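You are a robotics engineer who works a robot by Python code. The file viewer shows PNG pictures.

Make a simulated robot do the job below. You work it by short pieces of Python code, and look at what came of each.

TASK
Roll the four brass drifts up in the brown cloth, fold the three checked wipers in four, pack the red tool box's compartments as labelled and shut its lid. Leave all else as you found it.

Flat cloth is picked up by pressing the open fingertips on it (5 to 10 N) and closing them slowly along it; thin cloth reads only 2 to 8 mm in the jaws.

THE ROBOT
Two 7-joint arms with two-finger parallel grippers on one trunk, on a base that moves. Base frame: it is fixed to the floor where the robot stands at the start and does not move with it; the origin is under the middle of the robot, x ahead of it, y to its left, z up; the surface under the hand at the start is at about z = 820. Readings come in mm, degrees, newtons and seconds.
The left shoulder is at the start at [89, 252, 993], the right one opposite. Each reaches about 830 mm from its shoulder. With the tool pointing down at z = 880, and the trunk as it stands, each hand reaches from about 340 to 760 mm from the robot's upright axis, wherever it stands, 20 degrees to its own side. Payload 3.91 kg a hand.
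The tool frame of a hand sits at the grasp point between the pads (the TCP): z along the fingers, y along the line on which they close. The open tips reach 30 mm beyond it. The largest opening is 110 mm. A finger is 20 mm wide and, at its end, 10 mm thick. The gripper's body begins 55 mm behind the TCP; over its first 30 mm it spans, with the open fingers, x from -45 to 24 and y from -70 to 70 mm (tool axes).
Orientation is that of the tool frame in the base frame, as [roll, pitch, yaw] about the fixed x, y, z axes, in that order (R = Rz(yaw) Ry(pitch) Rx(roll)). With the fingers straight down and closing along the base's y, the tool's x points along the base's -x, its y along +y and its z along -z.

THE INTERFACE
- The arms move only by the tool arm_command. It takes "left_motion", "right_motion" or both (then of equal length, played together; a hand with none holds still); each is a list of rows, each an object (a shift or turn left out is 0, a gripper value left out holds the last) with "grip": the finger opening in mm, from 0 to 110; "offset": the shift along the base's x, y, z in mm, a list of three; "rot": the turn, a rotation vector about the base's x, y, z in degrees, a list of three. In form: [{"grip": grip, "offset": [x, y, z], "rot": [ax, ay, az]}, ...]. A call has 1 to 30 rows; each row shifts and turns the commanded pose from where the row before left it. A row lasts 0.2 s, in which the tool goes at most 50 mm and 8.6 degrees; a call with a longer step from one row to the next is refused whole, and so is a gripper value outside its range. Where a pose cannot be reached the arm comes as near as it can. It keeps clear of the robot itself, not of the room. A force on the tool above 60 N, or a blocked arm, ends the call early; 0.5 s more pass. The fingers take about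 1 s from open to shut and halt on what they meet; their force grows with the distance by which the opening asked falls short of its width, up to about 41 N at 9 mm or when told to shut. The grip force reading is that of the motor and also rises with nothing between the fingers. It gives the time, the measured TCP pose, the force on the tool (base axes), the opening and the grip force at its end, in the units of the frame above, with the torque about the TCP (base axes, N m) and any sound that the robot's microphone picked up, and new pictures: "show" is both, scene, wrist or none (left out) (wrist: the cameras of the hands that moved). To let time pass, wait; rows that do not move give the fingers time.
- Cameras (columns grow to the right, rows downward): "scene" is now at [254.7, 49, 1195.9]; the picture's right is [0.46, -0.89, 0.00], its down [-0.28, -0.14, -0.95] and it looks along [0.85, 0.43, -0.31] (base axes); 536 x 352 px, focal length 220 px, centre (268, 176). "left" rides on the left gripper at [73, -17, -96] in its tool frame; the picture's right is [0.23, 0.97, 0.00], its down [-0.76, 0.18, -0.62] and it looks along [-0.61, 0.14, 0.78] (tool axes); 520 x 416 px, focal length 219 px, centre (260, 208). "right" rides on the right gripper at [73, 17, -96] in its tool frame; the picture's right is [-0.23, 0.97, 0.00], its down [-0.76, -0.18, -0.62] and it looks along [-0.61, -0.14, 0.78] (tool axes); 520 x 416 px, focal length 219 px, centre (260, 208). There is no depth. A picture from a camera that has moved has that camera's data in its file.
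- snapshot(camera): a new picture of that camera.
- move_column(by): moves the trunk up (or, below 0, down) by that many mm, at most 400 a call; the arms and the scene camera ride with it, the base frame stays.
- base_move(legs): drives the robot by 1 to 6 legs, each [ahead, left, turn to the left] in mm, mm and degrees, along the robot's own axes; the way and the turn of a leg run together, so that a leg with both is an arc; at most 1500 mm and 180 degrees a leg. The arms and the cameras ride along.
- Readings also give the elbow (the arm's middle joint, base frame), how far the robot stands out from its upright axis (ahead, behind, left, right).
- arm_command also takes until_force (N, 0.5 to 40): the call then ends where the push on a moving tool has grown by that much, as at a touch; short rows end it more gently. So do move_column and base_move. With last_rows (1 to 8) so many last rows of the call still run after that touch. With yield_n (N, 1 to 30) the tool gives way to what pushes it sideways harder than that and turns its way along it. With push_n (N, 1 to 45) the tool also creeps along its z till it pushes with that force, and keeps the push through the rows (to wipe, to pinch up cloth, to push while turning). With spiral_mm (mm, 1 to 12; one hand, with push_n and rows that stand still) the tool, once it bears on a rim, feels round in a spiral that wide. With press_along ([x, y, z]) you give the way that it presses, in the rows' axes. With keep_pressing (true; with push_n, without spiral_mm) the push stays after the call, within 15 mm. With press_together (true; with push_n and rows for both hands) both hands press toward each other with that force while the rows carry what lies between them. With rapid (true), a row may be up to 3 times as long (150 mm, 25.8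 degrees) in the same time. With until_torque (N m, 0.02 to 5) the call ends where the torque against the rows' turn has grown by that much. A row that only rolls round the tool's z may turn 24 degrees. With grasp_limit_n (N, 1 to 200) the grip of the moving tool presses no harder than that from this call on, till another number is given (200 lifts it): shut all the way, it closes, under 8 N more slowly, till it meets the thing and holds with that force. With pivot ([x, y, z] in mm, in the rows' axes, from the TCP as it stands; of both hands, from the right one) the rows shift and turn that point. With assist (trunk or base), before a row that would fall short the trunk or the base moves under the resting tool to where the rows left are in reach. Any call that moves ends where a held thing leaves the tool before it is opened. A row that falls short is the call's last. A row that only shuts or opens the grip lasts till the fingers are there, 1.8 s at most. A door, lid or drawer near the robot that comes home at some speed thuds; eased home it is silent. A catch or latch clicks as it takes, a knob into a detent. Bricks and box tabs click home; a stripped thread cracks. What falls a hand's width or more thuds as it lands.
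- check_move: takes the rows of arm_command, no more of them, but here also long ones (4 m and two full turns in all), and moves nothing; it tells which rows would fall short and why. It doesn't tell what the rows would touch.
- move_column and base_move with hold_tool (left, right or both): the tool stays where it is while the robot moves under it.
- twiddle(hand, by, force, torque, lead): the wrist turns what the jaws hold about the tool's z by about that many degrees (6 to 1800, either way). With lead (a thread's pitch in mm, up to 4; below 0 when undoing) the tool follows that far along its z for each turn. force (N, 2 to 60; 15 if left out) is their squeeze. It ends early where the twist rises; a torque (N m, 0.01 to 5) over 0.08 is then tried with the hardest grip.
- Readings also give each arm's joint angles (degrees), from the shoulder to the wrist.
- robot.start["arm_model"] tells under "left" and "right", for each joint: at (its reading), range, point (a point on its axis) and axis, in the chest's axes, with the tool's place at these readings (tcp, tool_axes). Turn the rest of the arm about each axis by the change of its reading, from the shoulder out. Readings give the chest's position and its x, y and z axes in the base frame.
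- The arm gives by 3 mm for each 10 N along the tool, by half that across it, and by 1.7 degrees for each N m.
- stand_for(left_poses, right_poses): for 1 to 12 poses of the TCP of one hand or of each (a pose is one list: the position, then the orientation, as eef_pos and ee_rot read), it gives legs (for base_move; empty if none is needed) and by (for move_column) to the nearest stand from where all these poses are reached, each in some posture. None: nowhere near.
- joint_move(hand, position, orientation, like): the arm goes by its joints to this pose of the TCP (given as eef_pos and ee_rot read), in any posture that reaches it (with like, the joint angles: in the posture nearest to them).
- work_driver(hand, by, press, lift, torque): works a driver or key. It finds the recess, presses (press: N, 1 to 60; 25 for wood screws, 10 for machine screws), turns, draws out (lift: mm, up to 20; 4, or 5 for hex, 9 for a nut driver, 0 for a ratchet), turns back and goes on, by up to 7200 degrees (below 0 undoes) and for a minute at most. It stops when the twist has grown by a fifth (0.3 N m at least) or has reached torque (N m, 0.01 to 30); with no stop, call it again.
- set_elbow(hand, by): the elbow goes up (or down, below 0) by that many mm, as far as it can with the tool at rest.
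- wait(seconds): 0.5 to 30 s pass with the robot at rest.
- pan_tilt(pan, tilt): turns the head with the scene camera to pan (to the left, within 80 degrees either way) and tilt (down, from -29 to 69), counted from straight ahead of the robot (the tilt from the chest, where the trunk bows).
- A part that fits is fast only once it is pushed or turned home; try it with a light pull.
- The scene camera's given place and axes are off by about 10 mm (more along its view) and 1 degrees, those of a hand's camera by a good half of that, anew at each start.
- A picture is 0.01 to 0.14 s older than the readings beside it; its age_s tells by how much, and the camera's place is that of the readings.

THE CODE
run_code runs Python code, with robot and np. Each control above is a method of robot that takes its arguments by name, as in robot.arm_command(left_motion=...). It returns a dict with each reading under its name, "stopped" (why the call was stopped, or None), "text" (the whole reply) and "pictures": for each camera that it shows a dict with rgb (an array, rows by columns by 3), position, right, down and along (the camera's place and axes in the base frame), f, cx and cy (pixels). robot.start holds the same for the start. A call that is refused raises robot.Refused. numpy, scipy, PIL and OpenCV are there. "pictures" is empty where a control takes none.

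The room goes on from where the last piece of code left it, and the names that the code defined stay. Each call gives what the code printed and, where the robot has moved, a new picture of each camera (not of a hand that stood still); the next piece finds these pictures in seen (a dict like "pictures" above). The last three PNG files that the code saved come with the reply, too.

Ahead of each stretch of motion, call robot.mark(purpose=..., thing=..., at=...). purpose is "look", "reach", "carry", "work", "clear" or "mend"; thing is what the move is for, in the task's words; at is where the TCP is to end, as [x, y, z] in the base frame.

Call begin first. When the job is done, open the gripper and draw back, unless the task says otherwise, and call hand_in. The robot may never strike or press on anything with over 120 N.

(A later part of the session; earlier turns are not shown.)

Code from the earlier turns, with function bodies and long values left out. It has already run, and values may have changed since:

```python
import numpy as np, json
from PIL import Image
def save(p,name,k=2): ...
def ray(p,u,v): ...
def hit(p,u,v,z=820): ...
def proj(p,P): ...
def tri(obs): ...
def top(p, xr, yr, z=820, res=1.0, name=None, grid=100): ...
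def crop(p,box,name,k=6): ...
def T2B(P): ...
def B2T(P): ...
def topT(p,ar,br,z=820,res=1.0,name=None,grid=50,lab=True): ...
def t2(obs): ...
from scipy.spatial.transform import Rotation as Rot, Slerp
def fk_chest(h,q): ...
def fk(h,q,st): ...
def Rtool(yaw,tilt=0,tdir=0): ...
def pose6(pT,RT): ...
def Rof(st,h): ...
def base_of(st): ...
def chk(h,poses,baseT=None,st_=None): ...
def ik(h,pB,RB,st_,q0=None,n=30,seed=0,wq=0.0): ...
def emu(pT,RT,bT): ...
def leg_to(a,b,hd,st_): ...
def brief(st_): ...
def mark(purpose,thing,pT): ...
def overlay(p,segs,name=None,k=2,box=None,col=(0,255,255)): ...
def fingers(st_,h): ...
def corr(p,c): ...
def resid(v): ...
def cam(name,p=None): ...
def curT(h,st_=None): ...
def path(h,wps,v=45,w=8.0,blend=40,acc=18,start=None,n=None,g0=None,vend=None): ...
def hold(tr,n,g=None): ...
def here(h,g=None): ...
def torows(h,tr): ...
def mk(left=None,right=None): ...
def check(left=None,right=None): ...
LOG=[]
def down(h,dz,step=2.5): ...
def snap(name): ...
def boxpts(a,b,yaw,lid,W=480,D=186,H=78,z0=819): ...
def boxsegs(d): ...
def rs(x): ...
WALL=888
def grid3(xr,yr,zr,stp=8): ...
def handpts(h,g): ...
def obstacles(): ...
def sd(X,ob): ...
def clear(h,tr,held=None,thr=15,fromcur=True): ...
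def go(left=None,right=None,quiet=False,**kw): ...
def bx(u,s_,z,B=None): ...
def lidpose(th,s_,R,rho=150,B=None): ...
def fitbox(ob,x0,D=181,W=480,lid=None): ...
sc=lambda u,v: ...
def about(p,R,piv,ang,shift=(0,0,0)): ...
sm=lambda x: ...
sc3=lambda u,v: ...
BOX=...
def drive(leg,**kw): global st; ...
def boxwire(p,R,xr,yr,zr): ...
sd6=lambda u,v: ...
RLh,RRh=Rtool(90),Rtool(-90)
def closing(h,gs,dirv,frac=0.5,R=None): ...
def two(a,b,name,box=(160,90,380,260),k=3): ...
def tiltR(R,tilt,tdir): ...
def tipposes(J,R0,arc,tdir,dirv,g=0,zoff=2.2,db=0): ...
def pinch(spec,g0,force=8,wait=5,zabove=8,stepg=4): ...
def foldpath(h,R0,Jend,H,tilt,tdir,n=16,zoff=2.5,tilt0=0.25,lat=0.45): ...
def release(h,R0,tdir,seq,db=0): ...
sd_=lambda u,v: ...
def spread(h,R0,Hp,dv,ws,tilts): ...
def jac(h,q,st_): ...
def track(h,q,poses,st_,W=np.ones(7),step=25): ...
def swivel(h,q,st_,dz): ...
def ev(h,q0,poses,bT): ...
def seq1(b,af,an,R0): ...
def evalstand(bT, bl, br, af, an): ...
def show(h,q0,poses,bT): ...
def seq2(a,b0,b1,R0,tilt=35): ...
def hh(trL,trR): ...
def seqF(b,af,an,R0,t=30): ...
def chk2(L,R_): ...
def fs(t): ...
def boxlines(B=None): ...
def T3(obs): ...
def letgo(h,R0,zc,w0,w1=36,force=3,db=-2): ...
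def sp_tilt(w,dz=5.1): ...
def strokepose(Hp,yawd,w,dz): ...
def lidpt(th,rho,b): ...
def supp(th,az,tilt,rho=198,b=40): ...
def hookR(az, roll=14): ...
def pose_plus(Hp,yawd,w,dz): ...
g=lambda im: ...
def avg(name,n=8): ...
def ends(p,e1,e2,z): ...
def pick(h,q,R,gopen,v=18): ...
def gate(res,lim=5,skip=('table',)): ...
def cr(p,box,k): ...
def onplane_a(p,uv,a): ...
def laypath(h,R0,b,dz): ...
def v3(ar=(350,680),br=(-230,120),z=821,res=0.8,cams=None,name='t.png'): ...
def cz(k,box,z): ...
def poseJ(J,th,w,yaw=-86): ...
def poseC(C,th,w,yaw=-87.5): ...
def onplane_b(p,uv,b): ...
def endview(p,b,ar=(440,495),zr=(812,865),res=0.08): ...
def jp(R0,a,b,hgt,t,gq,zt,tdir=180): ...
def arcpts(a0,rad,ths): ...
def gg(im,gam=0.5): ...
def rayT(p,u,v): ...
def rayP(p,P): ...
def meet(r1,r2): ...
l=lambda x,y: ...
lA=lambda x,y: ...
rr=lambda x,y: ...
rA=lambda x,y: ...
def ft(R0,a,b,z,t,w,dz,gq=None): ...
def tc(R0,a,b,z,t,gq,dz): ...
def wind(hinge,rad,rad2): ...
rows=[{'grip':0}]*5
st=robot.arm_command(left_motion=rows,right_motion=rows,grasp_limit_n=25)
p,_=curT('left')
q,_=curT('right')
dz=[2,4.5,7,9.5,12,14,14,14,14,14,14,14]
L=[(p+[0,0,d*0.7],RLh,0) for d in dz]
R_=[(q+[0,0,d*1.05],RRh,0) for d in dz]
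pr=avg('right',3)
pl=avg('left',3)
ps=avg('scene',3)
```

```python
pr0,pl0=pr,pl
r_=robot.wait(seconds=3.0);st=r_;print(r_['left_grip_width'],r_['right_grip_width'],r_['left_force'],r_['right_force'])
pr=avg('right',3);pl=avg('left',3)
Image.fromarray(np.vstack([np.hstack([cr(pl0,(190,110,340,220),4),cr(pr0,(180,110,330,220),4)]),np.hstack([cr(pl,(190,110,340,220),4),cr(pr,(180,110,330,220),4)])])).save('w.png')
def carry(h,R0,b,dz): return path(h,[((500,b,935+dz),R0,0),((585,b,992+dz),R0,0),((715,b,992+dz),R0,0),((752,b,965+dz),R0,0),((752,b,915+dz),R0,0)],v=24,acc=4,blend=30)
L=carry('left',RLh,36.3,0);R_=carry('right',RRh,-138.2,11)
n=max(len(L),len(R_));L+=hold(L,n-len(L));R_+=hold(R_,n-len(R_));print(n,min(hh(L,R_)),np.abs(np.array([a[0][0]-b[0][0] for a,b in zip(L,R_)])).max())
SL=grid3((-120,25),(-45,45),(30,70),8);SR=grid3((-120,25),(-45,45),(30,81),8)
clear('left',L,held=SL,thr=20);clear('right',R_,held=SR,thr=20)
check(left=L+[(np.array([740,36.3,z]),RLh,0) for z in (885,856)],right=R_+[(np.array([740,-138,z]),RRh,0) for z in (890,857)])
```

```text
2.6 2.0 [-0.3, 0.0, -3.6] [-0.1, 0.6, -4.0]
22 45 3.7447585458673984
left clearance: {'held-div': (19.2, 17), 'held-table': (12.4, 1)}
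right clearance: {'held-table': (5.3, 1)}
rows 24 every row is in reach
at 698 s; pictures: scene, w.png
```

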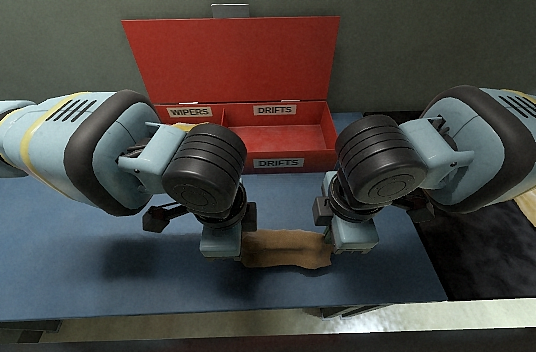

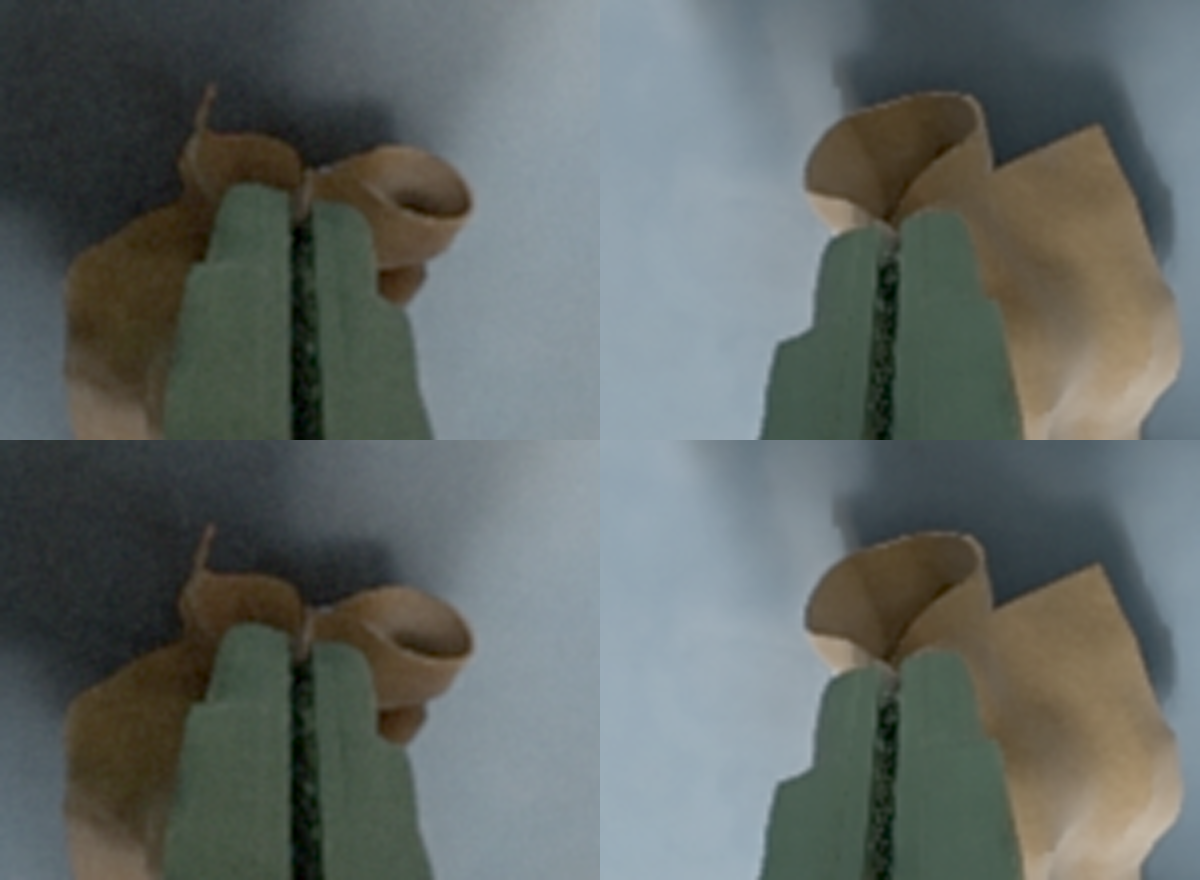

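```python
p,_=curT('left');q,_=curT('right')
L=path('left',[((500,36.3,935),RLh,0),((585,36.3,988),RLh,0),((715,36.3,988),RLh,0),((750,36.3,962),RLh,0),((750,36.3,906),RLh,0)],v=24,acc=4,blend=30)
R_=[(x[0]+(q-p)+[0,0,min(7,1.5*(i+1))],RRh,0) for i,x in enumerate(L)]
gate(clear('left',L,held=SL,thr=20));gate(clear('right',R_,held=SR,thr=20))
if check(left=L,right=R_):
    mark('carry','roll of drifts in the brown cloth',(745,36,870))
    r=go(left=L+hold(L,2),right=R_+hold(R_,2))
    pr=avg('right',2);pl=avg('left',2);ps=avg('scene',2)
    Image.fromarray(np.hstack([cr(pl,(170,90,360,240),3),cr(pr,(160,90,350,240),3)])).save('w.png')
    Image.fromarray(cr(ps,(200,90,360,190),6)).save('s.png')
```

```text
left clearance: {'held-front': (18.6, 15), 'held-div': (19.2, 17), 'held-table': (12.4, 1)}
right clearance: {'held-front': (18.3, 15), 'held-table': (6.8, 1)}
rows 22 every row is in reach
t=703.3 stopped=None
left: T=[750.4  36.3 905.3] x=[-0.0, 1.0, 0.0] z=[-0.0, 0.0, -1.0] F=[-0.1  0.4 -3.3] M=[-0.06, -0.03, 0.0] w=2.6 gf=25.6 q=[116.2, 5.1, -90.8, 49.8, 89.0, -88.1, -44.8] elb=[ 511.6  231.6 1107. ]
right: T=[ 748.8 -138.2  916.5] x=[0.0, -1.0, 0.01] z=[-0.0, -0.01, -1.0] F=[ 0.3  0.2 -3.9] M=[-0.08, 0.04, 0.03] w=2.0 gf=25.0 q=[116.8, 14.7, -89.8, 58.5, 88.7, -89.4, -46.5] elb=[ 505.2 -327.7 1111.9]
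baseT=[109.2 -17.2] hd=0.0 chestz=1129.4
left joints allow a turn about the tool's z of: [120.0, -210.0]
right joints allow a turn about the tool's z of: [220.0, -120.0]
stops so far: 2, the hardest at 76 N
at 704 s; pictures: scene, right, left, w.png, s.png
```

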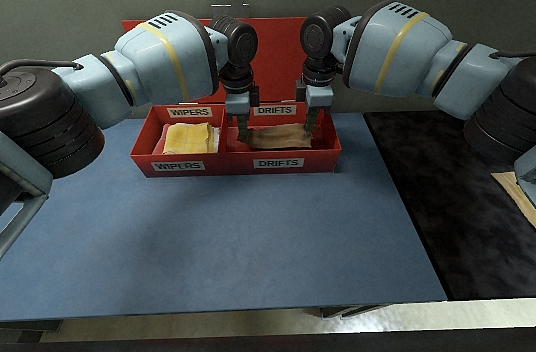

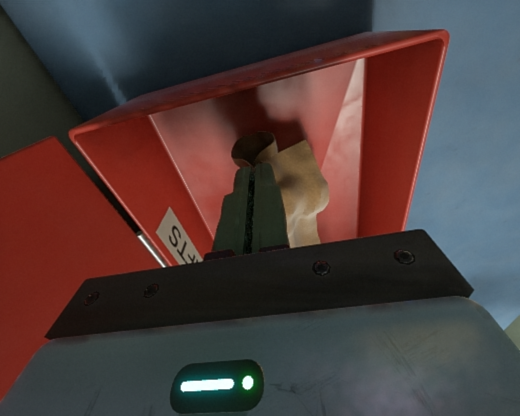

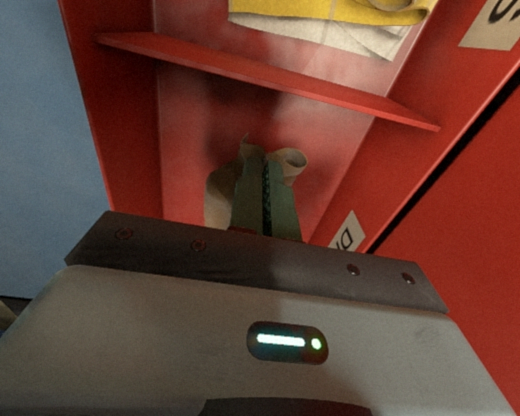

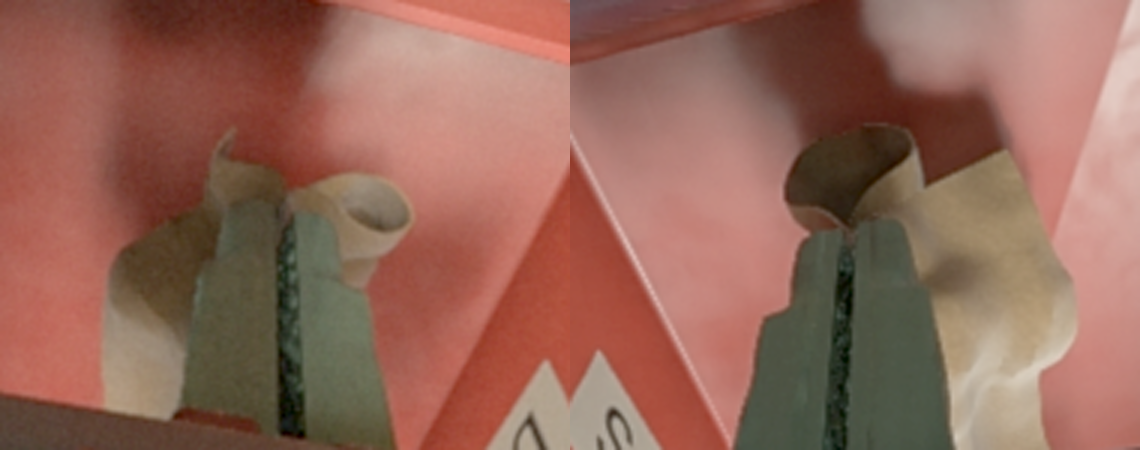

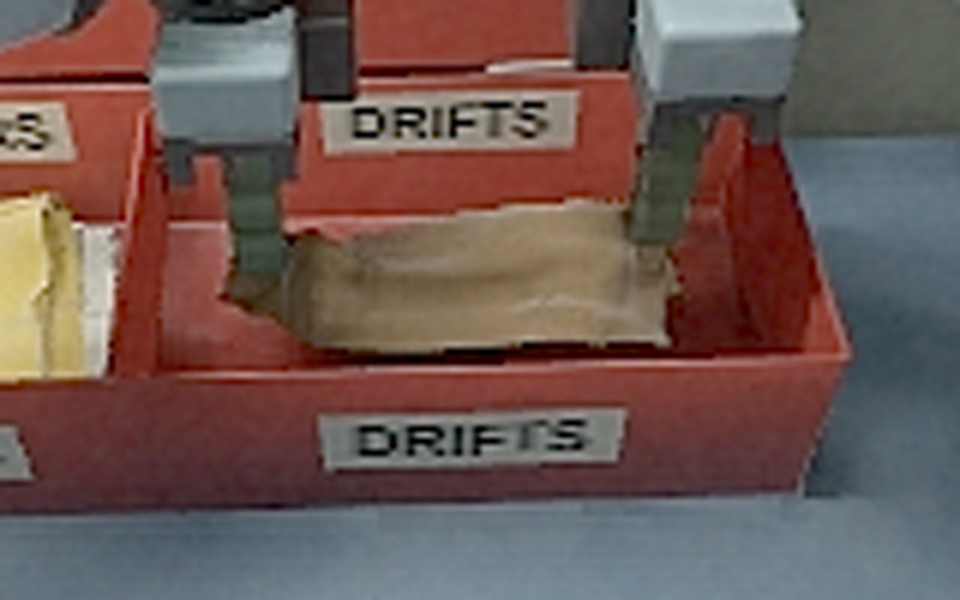

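```python
seq=[(749,902,913),(746,897,908),(742,892,903),(739,888,898.5),(738,884.5,894),(738,881,889),(738.5,877.5,883.5),(739,874,878),(739,872,874),(739,872,874),(739,872,874)]
L=[(np.array([a+1,36.3+max(0,i-3)*0.35,zl]),RLh,0) for i,(a,zl,zr) in enumerate(seq)];R_=[(np.array([a-0.5,-138.2-max(0,i-3)*0.35,zr]),RRh,0) for i,(a,zl,zr) in enumerate(seq)]
gate(clear('left',L,thr=20));gate(clear('right',R_,thr=20))
r=go(left=L,right=R_)
pr=avg('right',3);pl=avg('left',3);ps=avg('scene',3)
Image.fromarray(np.hstack([cr(pl,(180,100,350,240),4),cr(pr,(170,100,340,240),4)])).save('w.png')
Image.fromarray(cr(ps,(200,90,360,190),6)).save('s.png')
```

```text
left clearance: {}
right clearance: {}
t=706.7 stopped=None
left: T=[738.7  38.1 873.8] x=[0.01, 1.0, 0.01] z=[-0.0, 0.01, -1.0] F=[-0.8  0.6 -0.2] M=[-0.07, -0.07, 0.0] w=3.0 gf=25.6 q=[113.2, 7.1, -91.4, 54.3, 87.0, -85.7, -42.8] elb=[ 510.3  242.6 1090. ]
right: T=[ 737.9 -140.5  875.3] x=[-0.01, -1.0, -0.0] z=[-0.0, 0.0, -1.0] F=[-0.3  0.1 -0.8] M=[-0.01, 0.05, 0.02] w=2.0 gf=25.1 q=[112.8, 16.5, -90.2, 62.1, 86.3, -86.0, -44.2] elb=[ 502.5 -338.2 1088.9]
baseT=[109.2 -17.2] hd=0.0 chestz=1129.4
left joints allow a turn about the tool's z of: [130.0, -210.0]
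right joints allow a turn about the tool's z of: [220.0, -120.0]
stops so far: 2, the hardest at 76 N
at 707 s; pictures: scene, right, left, w.png, s.png
```

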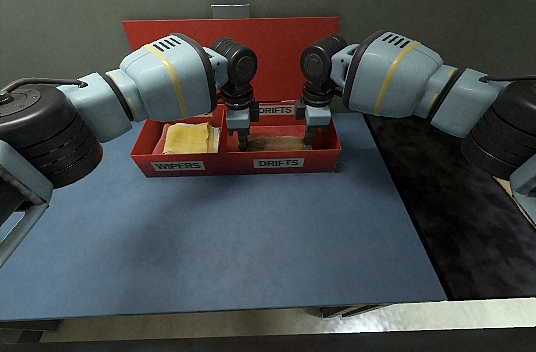

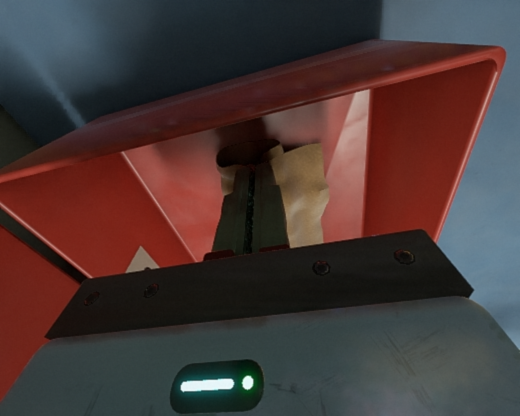

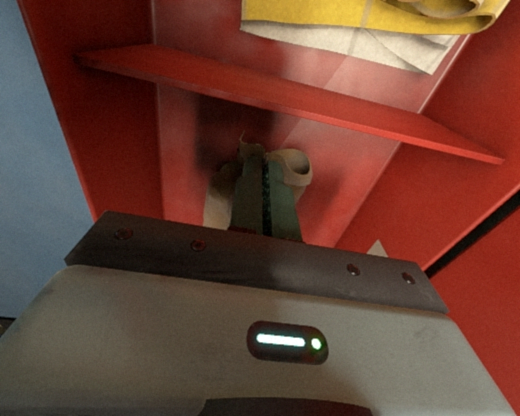

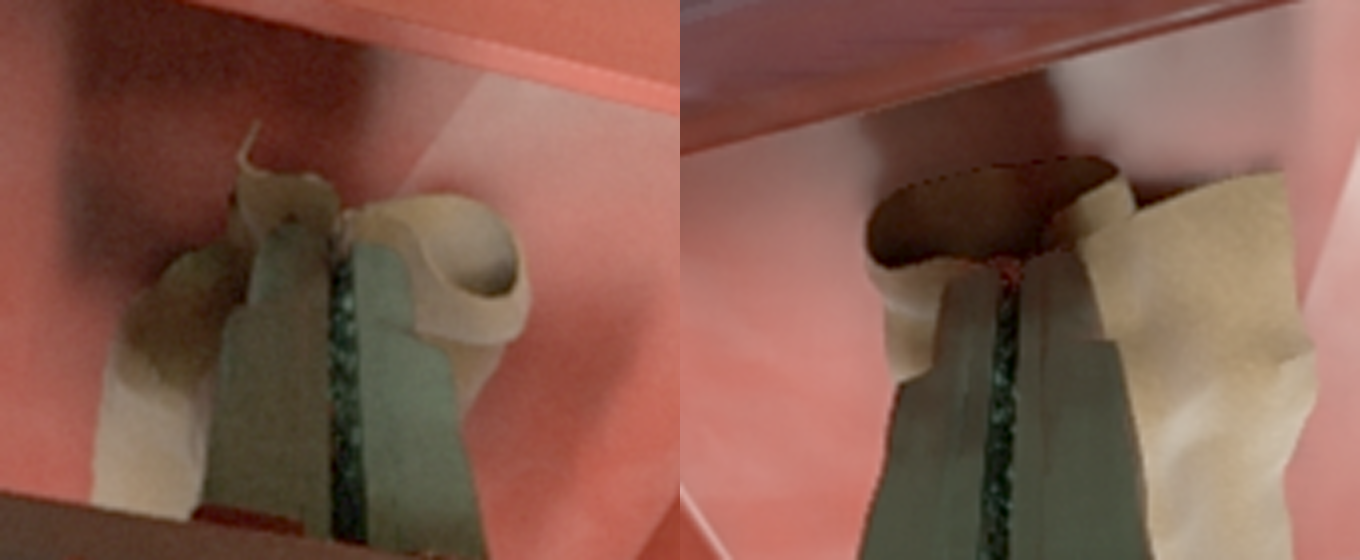

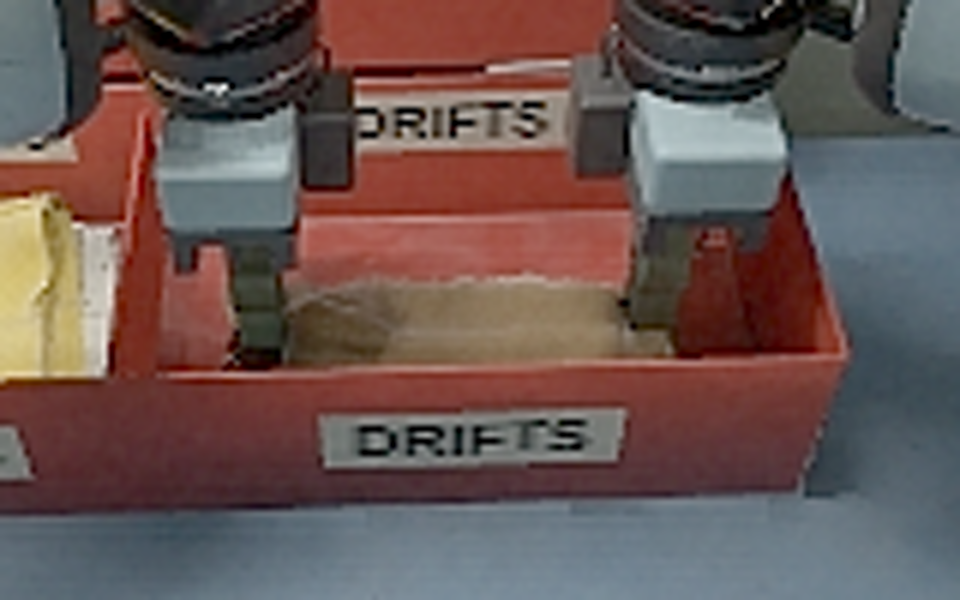

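```python
p,_=curT('left');q,_=curT('right')
seq=[(-3,0),(-5,0),(-6,13),(-9,19),(-11,24),(-9,26),(0,26),(20,26),(45,26),(68,26),(80,26)]
L=[(p+[0,0.5,dz],RLh,gq) for dz,gq in seq];R_=[(q+[0,-0.5,dz],RRh,gq) for dz,gq in seq]
gate(clear('left',L,thr=20));gate(clear('right',R_,thr=20))
mark('clear','roll of drifts in the brown cloth',L[-1][0])
r=go(left=L,right=R_,grasp_limit_n=200)
pr=avg('right',4);pl=avg('left',4);ps=avg('scene',4)
Image.fromarray(np.hstack([cr(pl,(170,80,340,240),4),cr(pr,(180,80,350,240),4)])).save('w.png')
Image.fromarray(cr(ps,(200,90,360,190),6)).save('s.png')
Image.fromarray(g(np.hstack([topT(pl,(670,800),(-60,80),z=832,res=0.25,grid=10),topT(pr,(670,800),(-185,-45),z=832,res=0.25,grid=10)]))).save('t.png')
```

```text
left clearance: {'fing-table': (14.8, 5)}
right clearance: {'fing-table': (16.3, 5)}
t=709.4 stopped=None
left: T=[738.6  39.3 953.2] x=[-0.01, 1.0, -0.01] z=[0.01, -0.01, -1.0] F=[0.2 0.8 0.5] M=[-0.11, -0.02, 0.0] w=26.7 gf=0.1 q=[120.2, 8.2, -88.9, 56.4, 90.8, -91.8, -41.4] elb=[ 511.7  249.4 1130.9]
right: T=[ 738.4 -141.6  956.6] x=[0.0, -1.0, -0.0] z=[0.01, 0.0, -1.0] F=[0.3 0.1 0. ] M=[-0.04, 0.04, 0.01] w=26.7 gf=0.0 q=[119.9, 17.3, -87.7, 63.5, 90.0, -92.8, -44.0] elb=[ 502.9 -342.8 1129.9]
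baseT=[109.1 -17.3] hd=0.0 chestz=1128.6
left joints allow a turn about the tool's z of: [130.0, -210.0]
right joints allow a turn about the tool's z of: [210.0, -120.0]
stops so far: 2, the hardest at 76 N
at 709 s; pictures: scene, right, left, w.png, s.png, t.png
```

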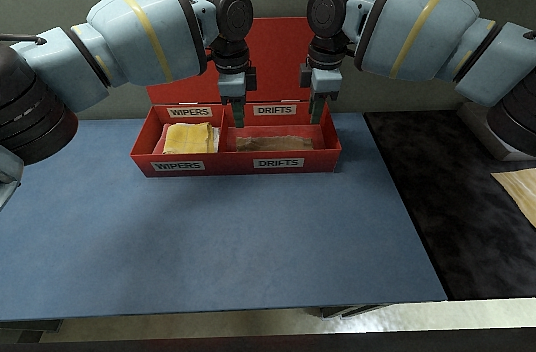

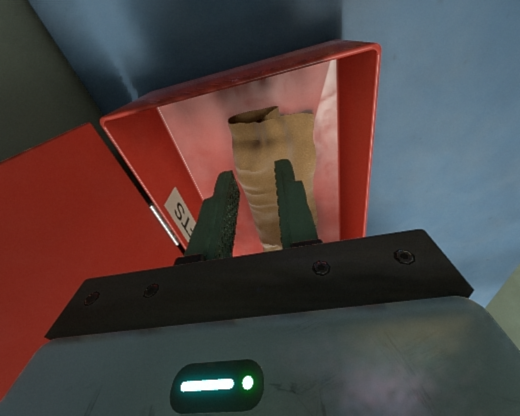

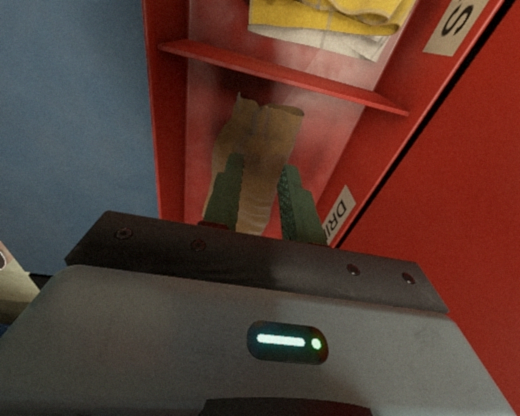

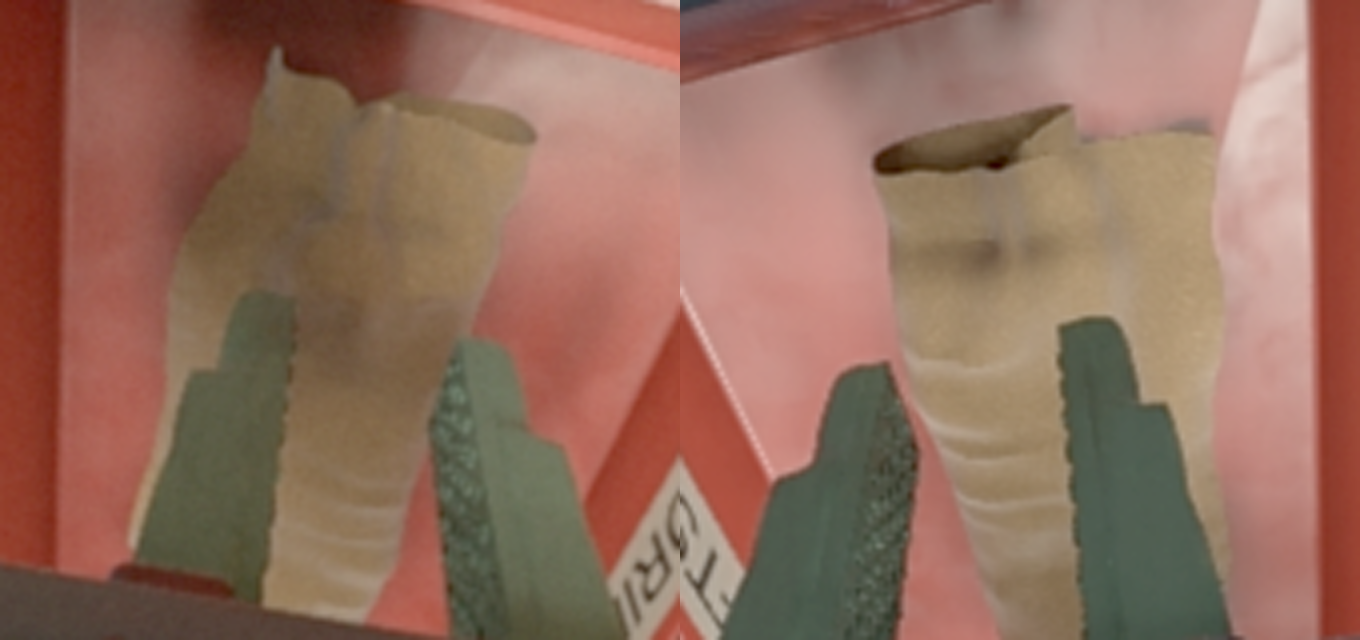

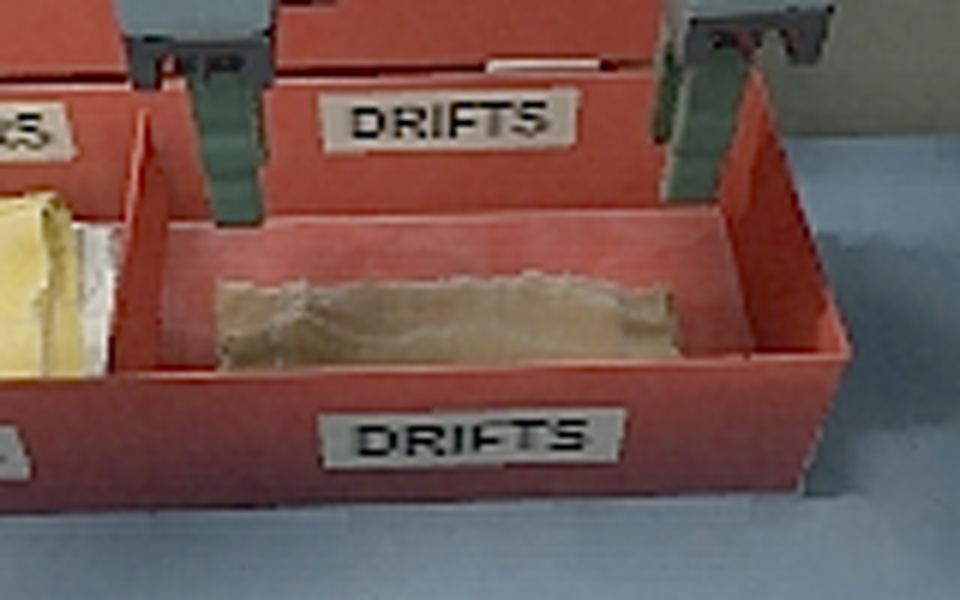

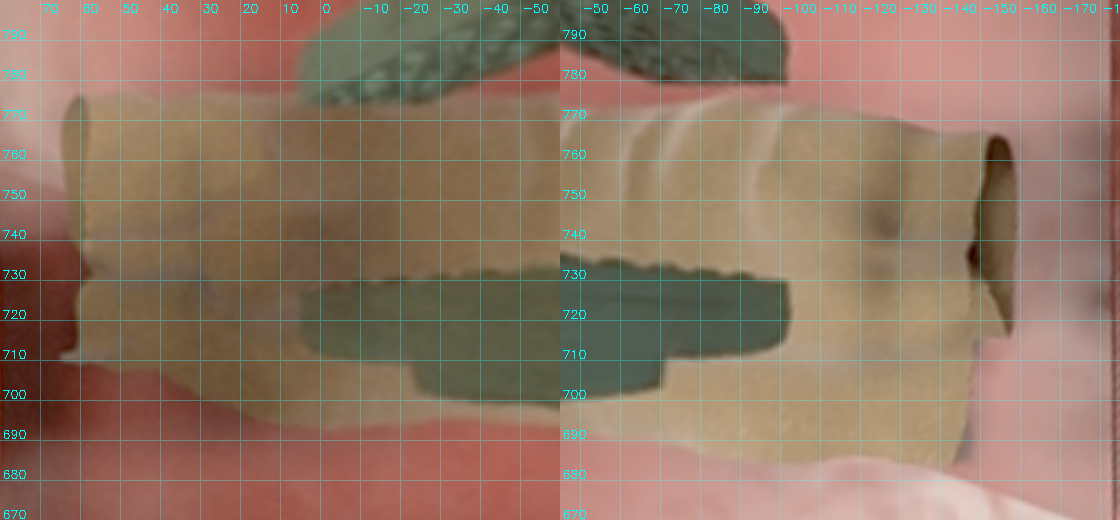

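```python
print(BOX,WALL)
overlay(ps,boxlines(),'s.png',3,(100,0,380,200))
```

```text
{'a': np.float64(653.7576888851586), 'b': np.float64(280.1006345656289), 'yaw': np.float64(0.5230294043505404), 'lid': np.float64(104.15071702609208)} 888
at 709 s; pictures: s.png
```

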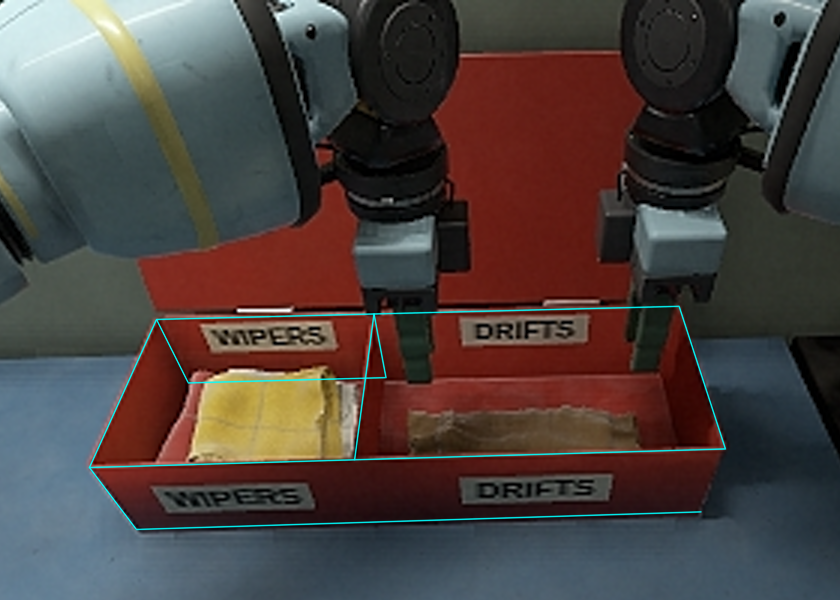

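```python
def hookpose(tip,az,tilt,w,camup):
    R=Rtool(az if camup else az+180,tilt,az);y=R[:,1]*np.sign(R[0,1]);return np.array(tip,float)-y*w/2-30*R[:,2],R
def suppy(th,az,tilt,rho=199,b=40,dz=0):
    R=Rtool(az+90,tilt,az);up=R[:,1]*np.sign(R[2,1]);return lidpt(th,rho,b)+[0,0,dz]-10*up-30*R[:,2],R
for camup in (False,True):
    for az,tilt in ((55,70),(45,70),(55,55)):
        p,R=hookpose((871,-186,978),az,tilt,50,camup)
        pre=p-55*R[:,2]
        mid=(np.array([745,-220,1010.]),Slerp([0,1],Rot.from_matrix([RRh,R]))(0.5).as_matrix())
        print('hook',camup,az,tilt,np.round(p),chk('right',[mid,(pre,R),(p,R),(p-[28,0,0],R),(pre-[40,30,0],R)])['text'][:200])
        clear('right',[(pre,R,50),(p,R,50)],fromcur=False,thr=15)
for az,tilt in ((-10,62),(-25,62),(-25,70),(-15,55)):
    P=[suppy(th,az,tilt) for th in (83,70,55,40,25,10,0)]
    print('supp',az,tilt,chk('left',[(np.array([720,45,1040.]),Slerp([0,1],Rot.from_matrix([RLh,P[0][1]]))(0.5).as_matrix())]+P+[(P[-1][0]-[0,0,14],P[-1][1]),(P[-1][0]-[40,0,14],P[-1][1])])['text'][:300])
```

```text
hook False 55 70 [ 834. -195.  988.] every row is in reach
right clearance: {'fing-lid': (-1.6, 1), 'fing-wall': (6.8, 1)}
hook False 45 70 [ 833. -188.  988.] every row is in reach
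right clearance: {'fing-lid': (-1.7, 1), 'fing-wall': (7.5, 1)}
hook False 55 55 [ 836. -192.  995.] every row is in reach
right clearance: {'fing-lid': (-2.0, 1), 'fing-wall': (5.5, 1), 'body-wall': (5.3, 1)}
hook True 55 70 [ 834. -195.  988.] every row is in reach
right clearance: {'fing-lid': (-1.6, 1), 'fing-wall': (6.8, 1)}
hook True 45 70 [ 833. -188.  988.] every row is in reach
right clearance: {'fing-lid': (-1.7, 1), 'fing-wall': (7.5, 1)}
hook True 55 55 [ 836. -192.  995.] right hand would fall short: row 2, 3, 4, 5 (row 2: joint 7 at its end (1 is at the shoulder); short by 21.0 mm and 23.0 degrees; another posture of the arm reaches the last pose; with assist the robo
right clearance: {'fing-lid': (-2.0, 1), 'fing-wall': (5.5, 1), 'body-wall': (12.2, 1)}
supp -10 62 every row is in reach
supp -25 62 every row is in reach
supp -25 70 every row is in reach
supp -15 55 every row is in reach
at 709 s; pictures: scene
```

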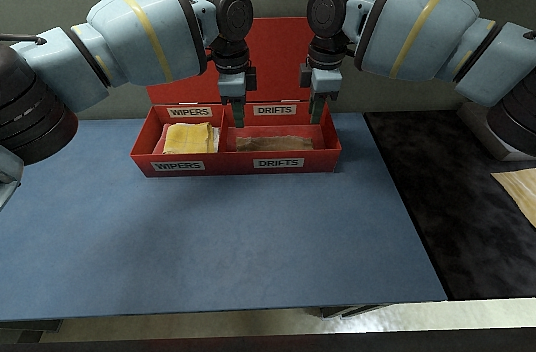

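```python
import io,contextlib
def qclear(*a,**k):
    with contextlib.redirect_stdout(io.StringIO()): return clear(*a,**k)
out=[]
for az in (50,60):
  for tilt in (75,85):
    for z in (940,955):
      for a in (869,872):
        p,R=hookpose((a,-185,z),az,tilt,46,False)
        res=qclear('right',[(p-8*R[:,2],R,46),(p,R,46)],fromcur=False)
        m=sorted((v[0],k) for k,v in res.items())[:4];out.append((m[0][0],az,tilt,z,a,m))
for o in sorted(out,reverse=True)[:7]: print(o)
print(bx(183,480,899),bx(183,0,899))
```

```text
(6.9, 60, 85, 940, 872, [(6.9, ('fing', 'lid')), (6.9, ('fing', 'wall')), (15.7, ('body', 'wall')), (30.2, ('body', 'rw'))])
(5.8, 60, 75, 940, 872, [(5.8, ('fing', 'lid')), (6.0, ('fing', 'wall')), (10.5, ('body', 'wall')), (33.7, ('fing', 'back'))])
(4.2, 60, 85, 940, 869, [(4.2, ('fing', 'lid')), (9.9, ('fing', 'wall')), (18.7, ('body', 'wall')), (30.2, ('body', 'rw'))])
(3.6, 60, 85, 955, 872, [(3.6, ('fing', 'lid')), (6.9, ('fing', 'wall')), (15.7, ('body', 'wall')), (44.0, ('body', 'rw'))])
(3.6, 60, 75, 940, 869, [(3.6, ('fing', 'lid')), (9.0, ('fing', 'wall')), (13.5, ('body', 'wall')), (34.3, ('fing', 'back'))])
(3.4, 50, 85, 940, 872, [(3.4, ('fing', 'lid')), (7.8, ('fing', 'wall')), (26.5, ('body', 'rw')), (31.9, ('body', 'wall'))])
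(3.2, 60, 75, 955, 872, [(3.2, ('fing', 'lid')), (6.0, ('fing', 'wall')), (10.5, ('body', 'wall')), (48.6, ('fing', 'back'))])
[ 841.1 -198.2  899. ] [836.8 281.8 899. ]
at 709 s; pictures: none, as the robot has not moved
```

```python
print('bin',[np.round(B2T(hit(ps,u,v,z))) for u,v,z in ((503,161,819),(462,122,819),(457,110,870),(487,121,870))])
pH,RH=hookpose((871,-185,942),58,82,46,False);preH=pH-42*RH[:,2]
Rm=Slerp([0,1],Rot.from_matrix([RRh,RH]))
R_=path('right',[((745,-190,1000),Rm(0.3).as_matrix(),34),((775,-245,990),Rm(0.8).as_matrix(),44),(preH+[-6,-4,6],RH,46),(preH,RH,46)],v=40,w=8.2,acc=14,blend=25)
AZ,TI=-20,62
pS,RS_=suppy(81,AZ,TI);Rl=Slerp([0,1],Rot.from_matrix([RLh,RS_]))
L=path('left',[((722,45,1020),Rl(0.35).as_matrix(),12),(pS-25*RS_[:,2]+[0,0,-6],Rl(0.9).as_matrix(),0),(pS,RS_,0)],v=40,w=8.2,acc=14,blend=25,n=len(R_))
print(len(L),len(R_),min(hh(L,R_)),np.round(pS),np.round(preH))
gate(clear('left',L,thr=30));gate(clear('right',R_,thr=30))
check(left=L,right=R_)
for h,tr in (('left',L),('right',R_)): show(h,st[h+'_joint angles'],[(x[0],x[1]) for x in tr[1::3]+tr[-1:]],(109.2,-17.2,0))
```

```text
bin [array([ 677., -655.,  819.]), array([ 835., -634.,  819.]), array([ 828., -579.,  870.]), array([ 778., -634.,  870.])]
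14 14 58 [ 777.   51. 1101.] [ 814. -233.  952.]
left clearance: {}
right clearance: {'fing-lid': (21.4, 14), 'fing-wall': (29.8, 14)}
rows 14 every row is in reach
    [122.  11. -89.  64.  89. -90. -39.] [ 509.  269. 1138.] 25 0.0
    [126.  20. -88.  84.  80. -82. -32.] [ 497.  321. 1162.] 33 0.0
    [128.  26. -88.  93.  69. -74. -30.] [ 485.  353. 1172.] 41 0.01
    [129.  31. -87.  99.  56. -64. -30.] [ 473.  380. 1173.] 41 0.01
    [126.  31. -88.  98.  46. -57. -28.] [ 475.  380. 1158.] 44 0.0
    [126.  31. -88.  98.  46. -57. -28.] [ 475.  380. 1158.] 44 0.0
    [120.  23. -85.  68.  92. -90. -43.] [ 496. -369. 1127.] 25 0.0
    [115.  36. -75.  76.  98. -77. -42.] [ 462. -444. 1107.] 38 0.0
    [103.  45. -66.  79. 107. -60. -48.] [ 426. -485. 1063.] 55 0.0
    [ 88.  45. -53.  75. 122. -46. -63.] [ 405. -487. 1006.] 42 0.0
    [ 82.  38. -46.  67. 130. -43. -74.] [ 412. -456.  970.] 34 0.0
    [ 82.  38. -46.  67. 130. -43. -74.] [ 412. -456.  970.] 34 0.0
at 709 s; pictures: scene
```

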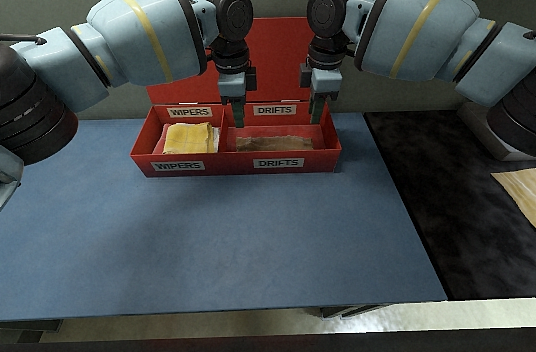

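```python
mark('reach','lid of the red tool box',pH)
r=go(left=L,right=R_)
pr=avg('right',3);pl=avg('left',3);ps=avg('scene',3)
def lidlines(th):
    t=np.radians(th);P=lambda rho,s_:T2B(bx(183-rho*np.cos(t),s_,899+rho*np.sin(t)))
    return [[P(0,0),P(190,0),P(190,480),P(0,480),P(0,0)],[P(190,208),P(214,208),P(214,272),P(190,272)]]
A=overlay(pr,boxlines()+lidlines(104.2)+[[T2B([888,-600,819]),T2B([888,-200,819]),T2B([888,-200,1000])]],None,2)
B=overlay(pl,lidlines(104.2),None,2)
Image.fromarray(g(A)).save('r.png');Image.fromarray(g(B)).save('l.png')
```

```text
t=712.6 stopped=None
left: T=[ 777.3   50.8 1100.5] x=[0.34, 0.94, -0.0] z=[0.83, -0.3, -0.47] F=[-0.1  1.   1.7] M=[-0.07, 0.17, -0.1] w=0.0 gf=31.2 q=[125.4, 31.3, -87.7, 98.2, 45.9, -56.5, -28.4] elb=[ 475.9  379.4 1159. ]
right: T=[ 813.4 -232.4  951.6] x=[-0.07, -0.12, -0.99] z=[0.52, 0.84, -0.14] F=[-1.9  1.  -2.9] M=[0.36, -0.07, -0.29] w=46.9 gf=0.1 q=[81.2, 36.9, -45.6, 66.3, 128.8, -43.5, -74.3] elb=[ 411.6 -455.1  969.1]
baseT=[109.2 -17.2] hd=0.0 chestz=1129.9
left joints allow a turn about the tool's z of: [200.0, -270.0]
right joints allow a turn about the tool's z of: [260.0, -100.0]
stops so far: 2, the hardest at 76 N
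at 713 s; pictures: scene, right, left, r.png, l.png
```

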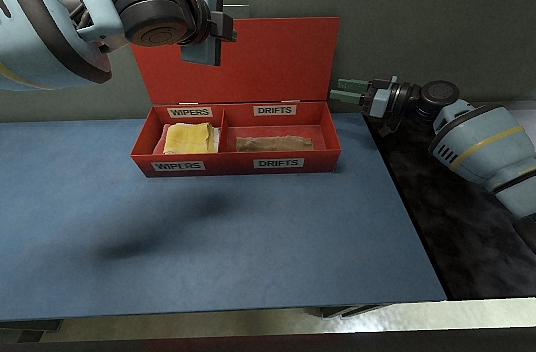

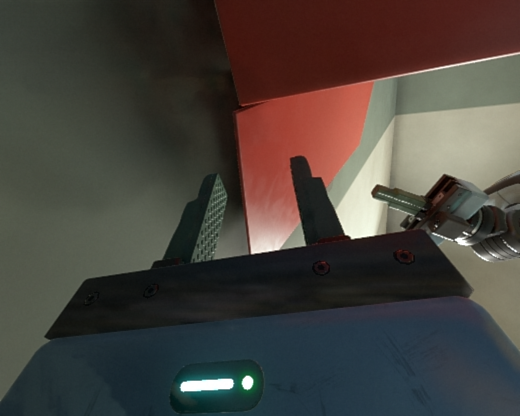

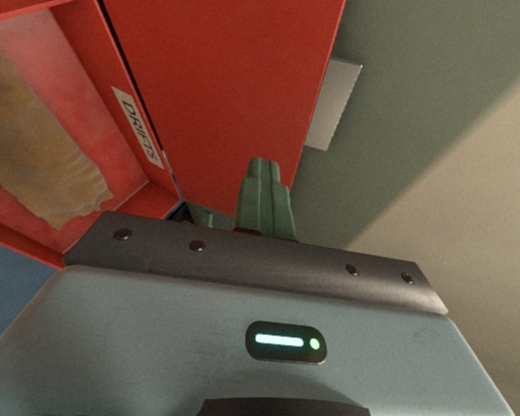

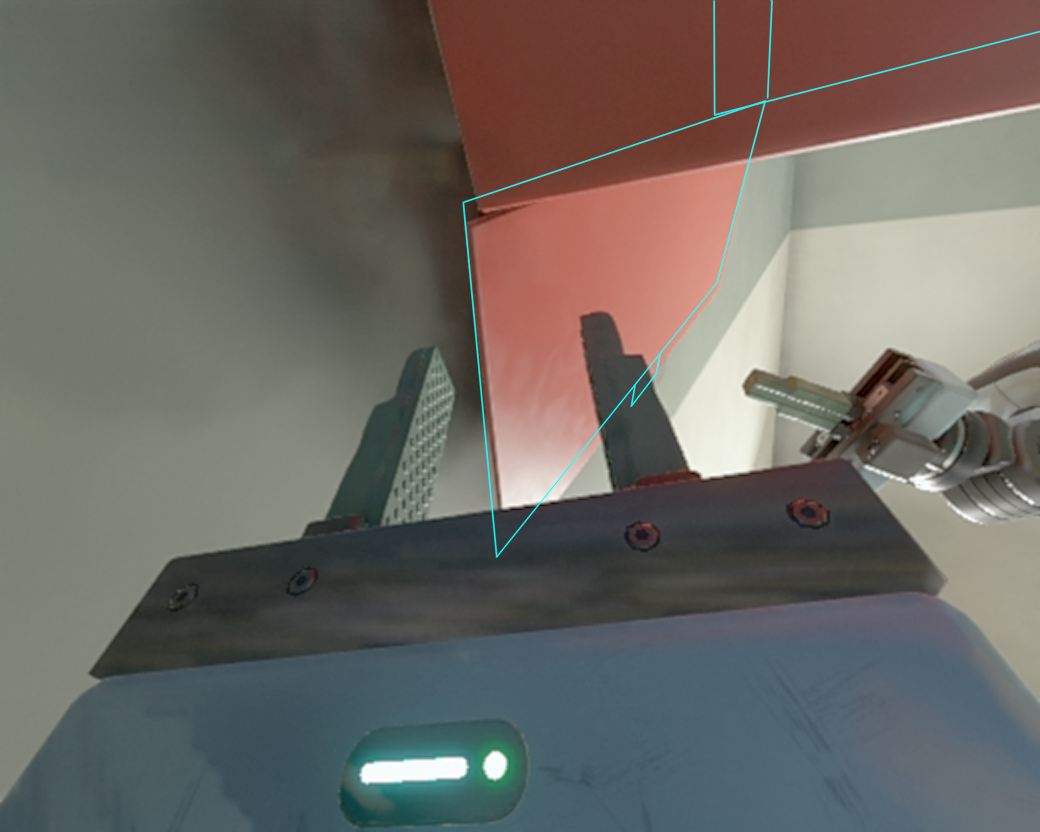

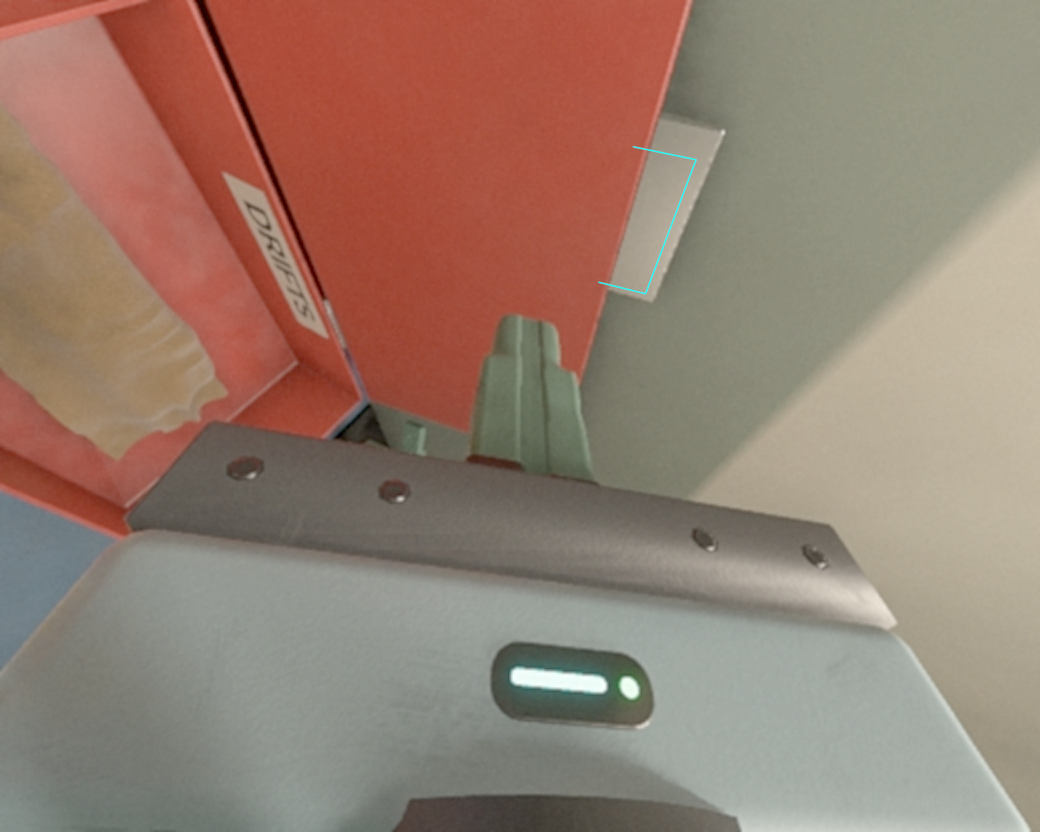

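```python
R_=[(pH-d*RH[:,2],RH,46) for d in (37,32,27,22,17,12,8,4,1.5,0)]
r=go(right=R_,until_force=5)
pr=avg('right',2)
Image.fromarray(g(overlay(pr,lidlines(104.2),None,2))).save('r.png')
```

```text
t=715.6 stopped=None
left: T=[ 777.2   50.8 1100.6] x=[0.34, 0.94, -0.0] z=[0.83, -0.3, -0.47] F=[0.2 0.7 1.6] M=[-0.06, 0.17, -0.09] w=0.0 gf=30.8 q=[125.6, 31.3, -87.6, 98.2, 46.0, -56.6, -28.4] elb=[ 475.9  379.4 1159. ]
right: T=[ 836.4 -199.   945.4] x=[-0.07, -0.12, -0.99] z=[0.52, 0.84, -0.14] F=[-1.5  1.1 -2.9] M=[0.35, -0.06, -0.26] w=46.9 gf=0.0 q=[84.5, 30.7, -47.6, 59.5, 127.9, -42.9, -75.9] elb=[ 434.3 -422.9  971. ]
baseT=[109.2 -17.2] hd=0.0 chestz=1129.3
right joints allow a turn about the tool's z of: [260.0, -100.0]
stops so far: 2, the hardest at 76 N
at 716 s; pictures: scene, right, r.png
```

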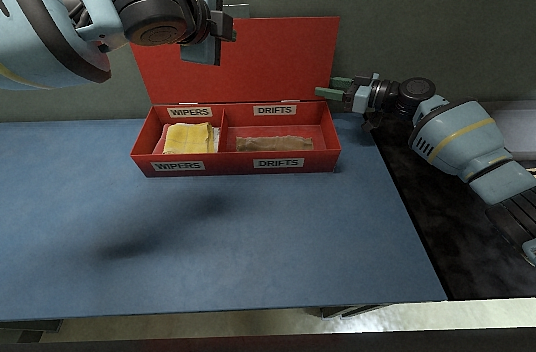

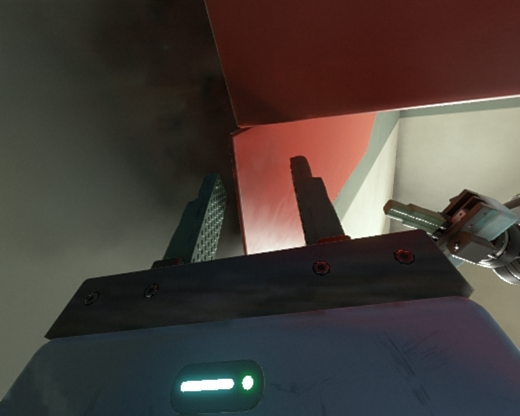

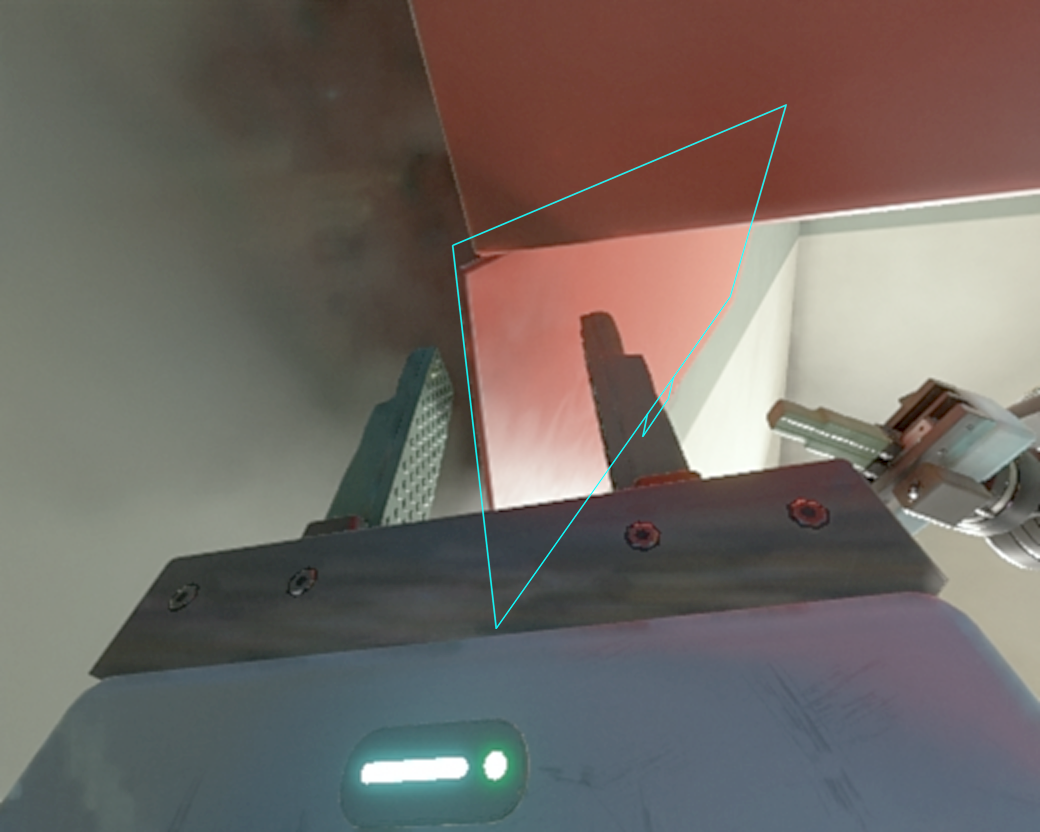

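```python
p,R0=curT('right')
R_=[(p+[-d,0.1*d,0],RH,46) for d in (3,6,9,12,14.5,17,19,20.5,22,23,23,23)]
mark('work','lid of the red tool box',R_[-1][0])
r=go(right=R_,until_force=7)
print([l for l in r['text'].split('\n') if 'sound' in l.lower() or 'heard' in l.lower()])
pr=avg('right',2);pl=avg('left',2);ps=avg('scene',2)
Image.fromarray(g(overlay(pl,lidlines(82),None,2))).save('l.png')
```

```text
t=718.2 stopped=None
left: T=[ 777.    50.9 1100.5] x=[0.34, 0.94, -0.0] z=[0.83, -0.3, -0.47] F=[-0.4  0.7  1.4] M=[-0.04, 0.21, -0.05] w=0.0 gf=30.8 q=[125.6, 31.3, -87.6, 98.2, 46.0, -56.6, -28.4] elb=[ 475.9  379.4 1159. ]
right: T=[ 813.7 -196.6  945.4] x=[-0.07, -0.12, -0.99] z=[0.52, 0.84, -0.14] F=[-1.5  1.  -3.1] M=[0.38, -0.05, -0.24] w=46.9 gf=0.0 q=[81.4, 34.6, -47.9, 68.3, 126.6, -39.2, -72.2] elb=[ 417.5 -442.3  964.2]
baseT=[109.2 -17.2] hd=0.0 chestz=1129.3
right joints allow a turn about the tool's z of: [260.0, -100.0]
stops so far: 2, the hardest at 76 N
[]
at 718 s; pictures: scene, right, l.png
```

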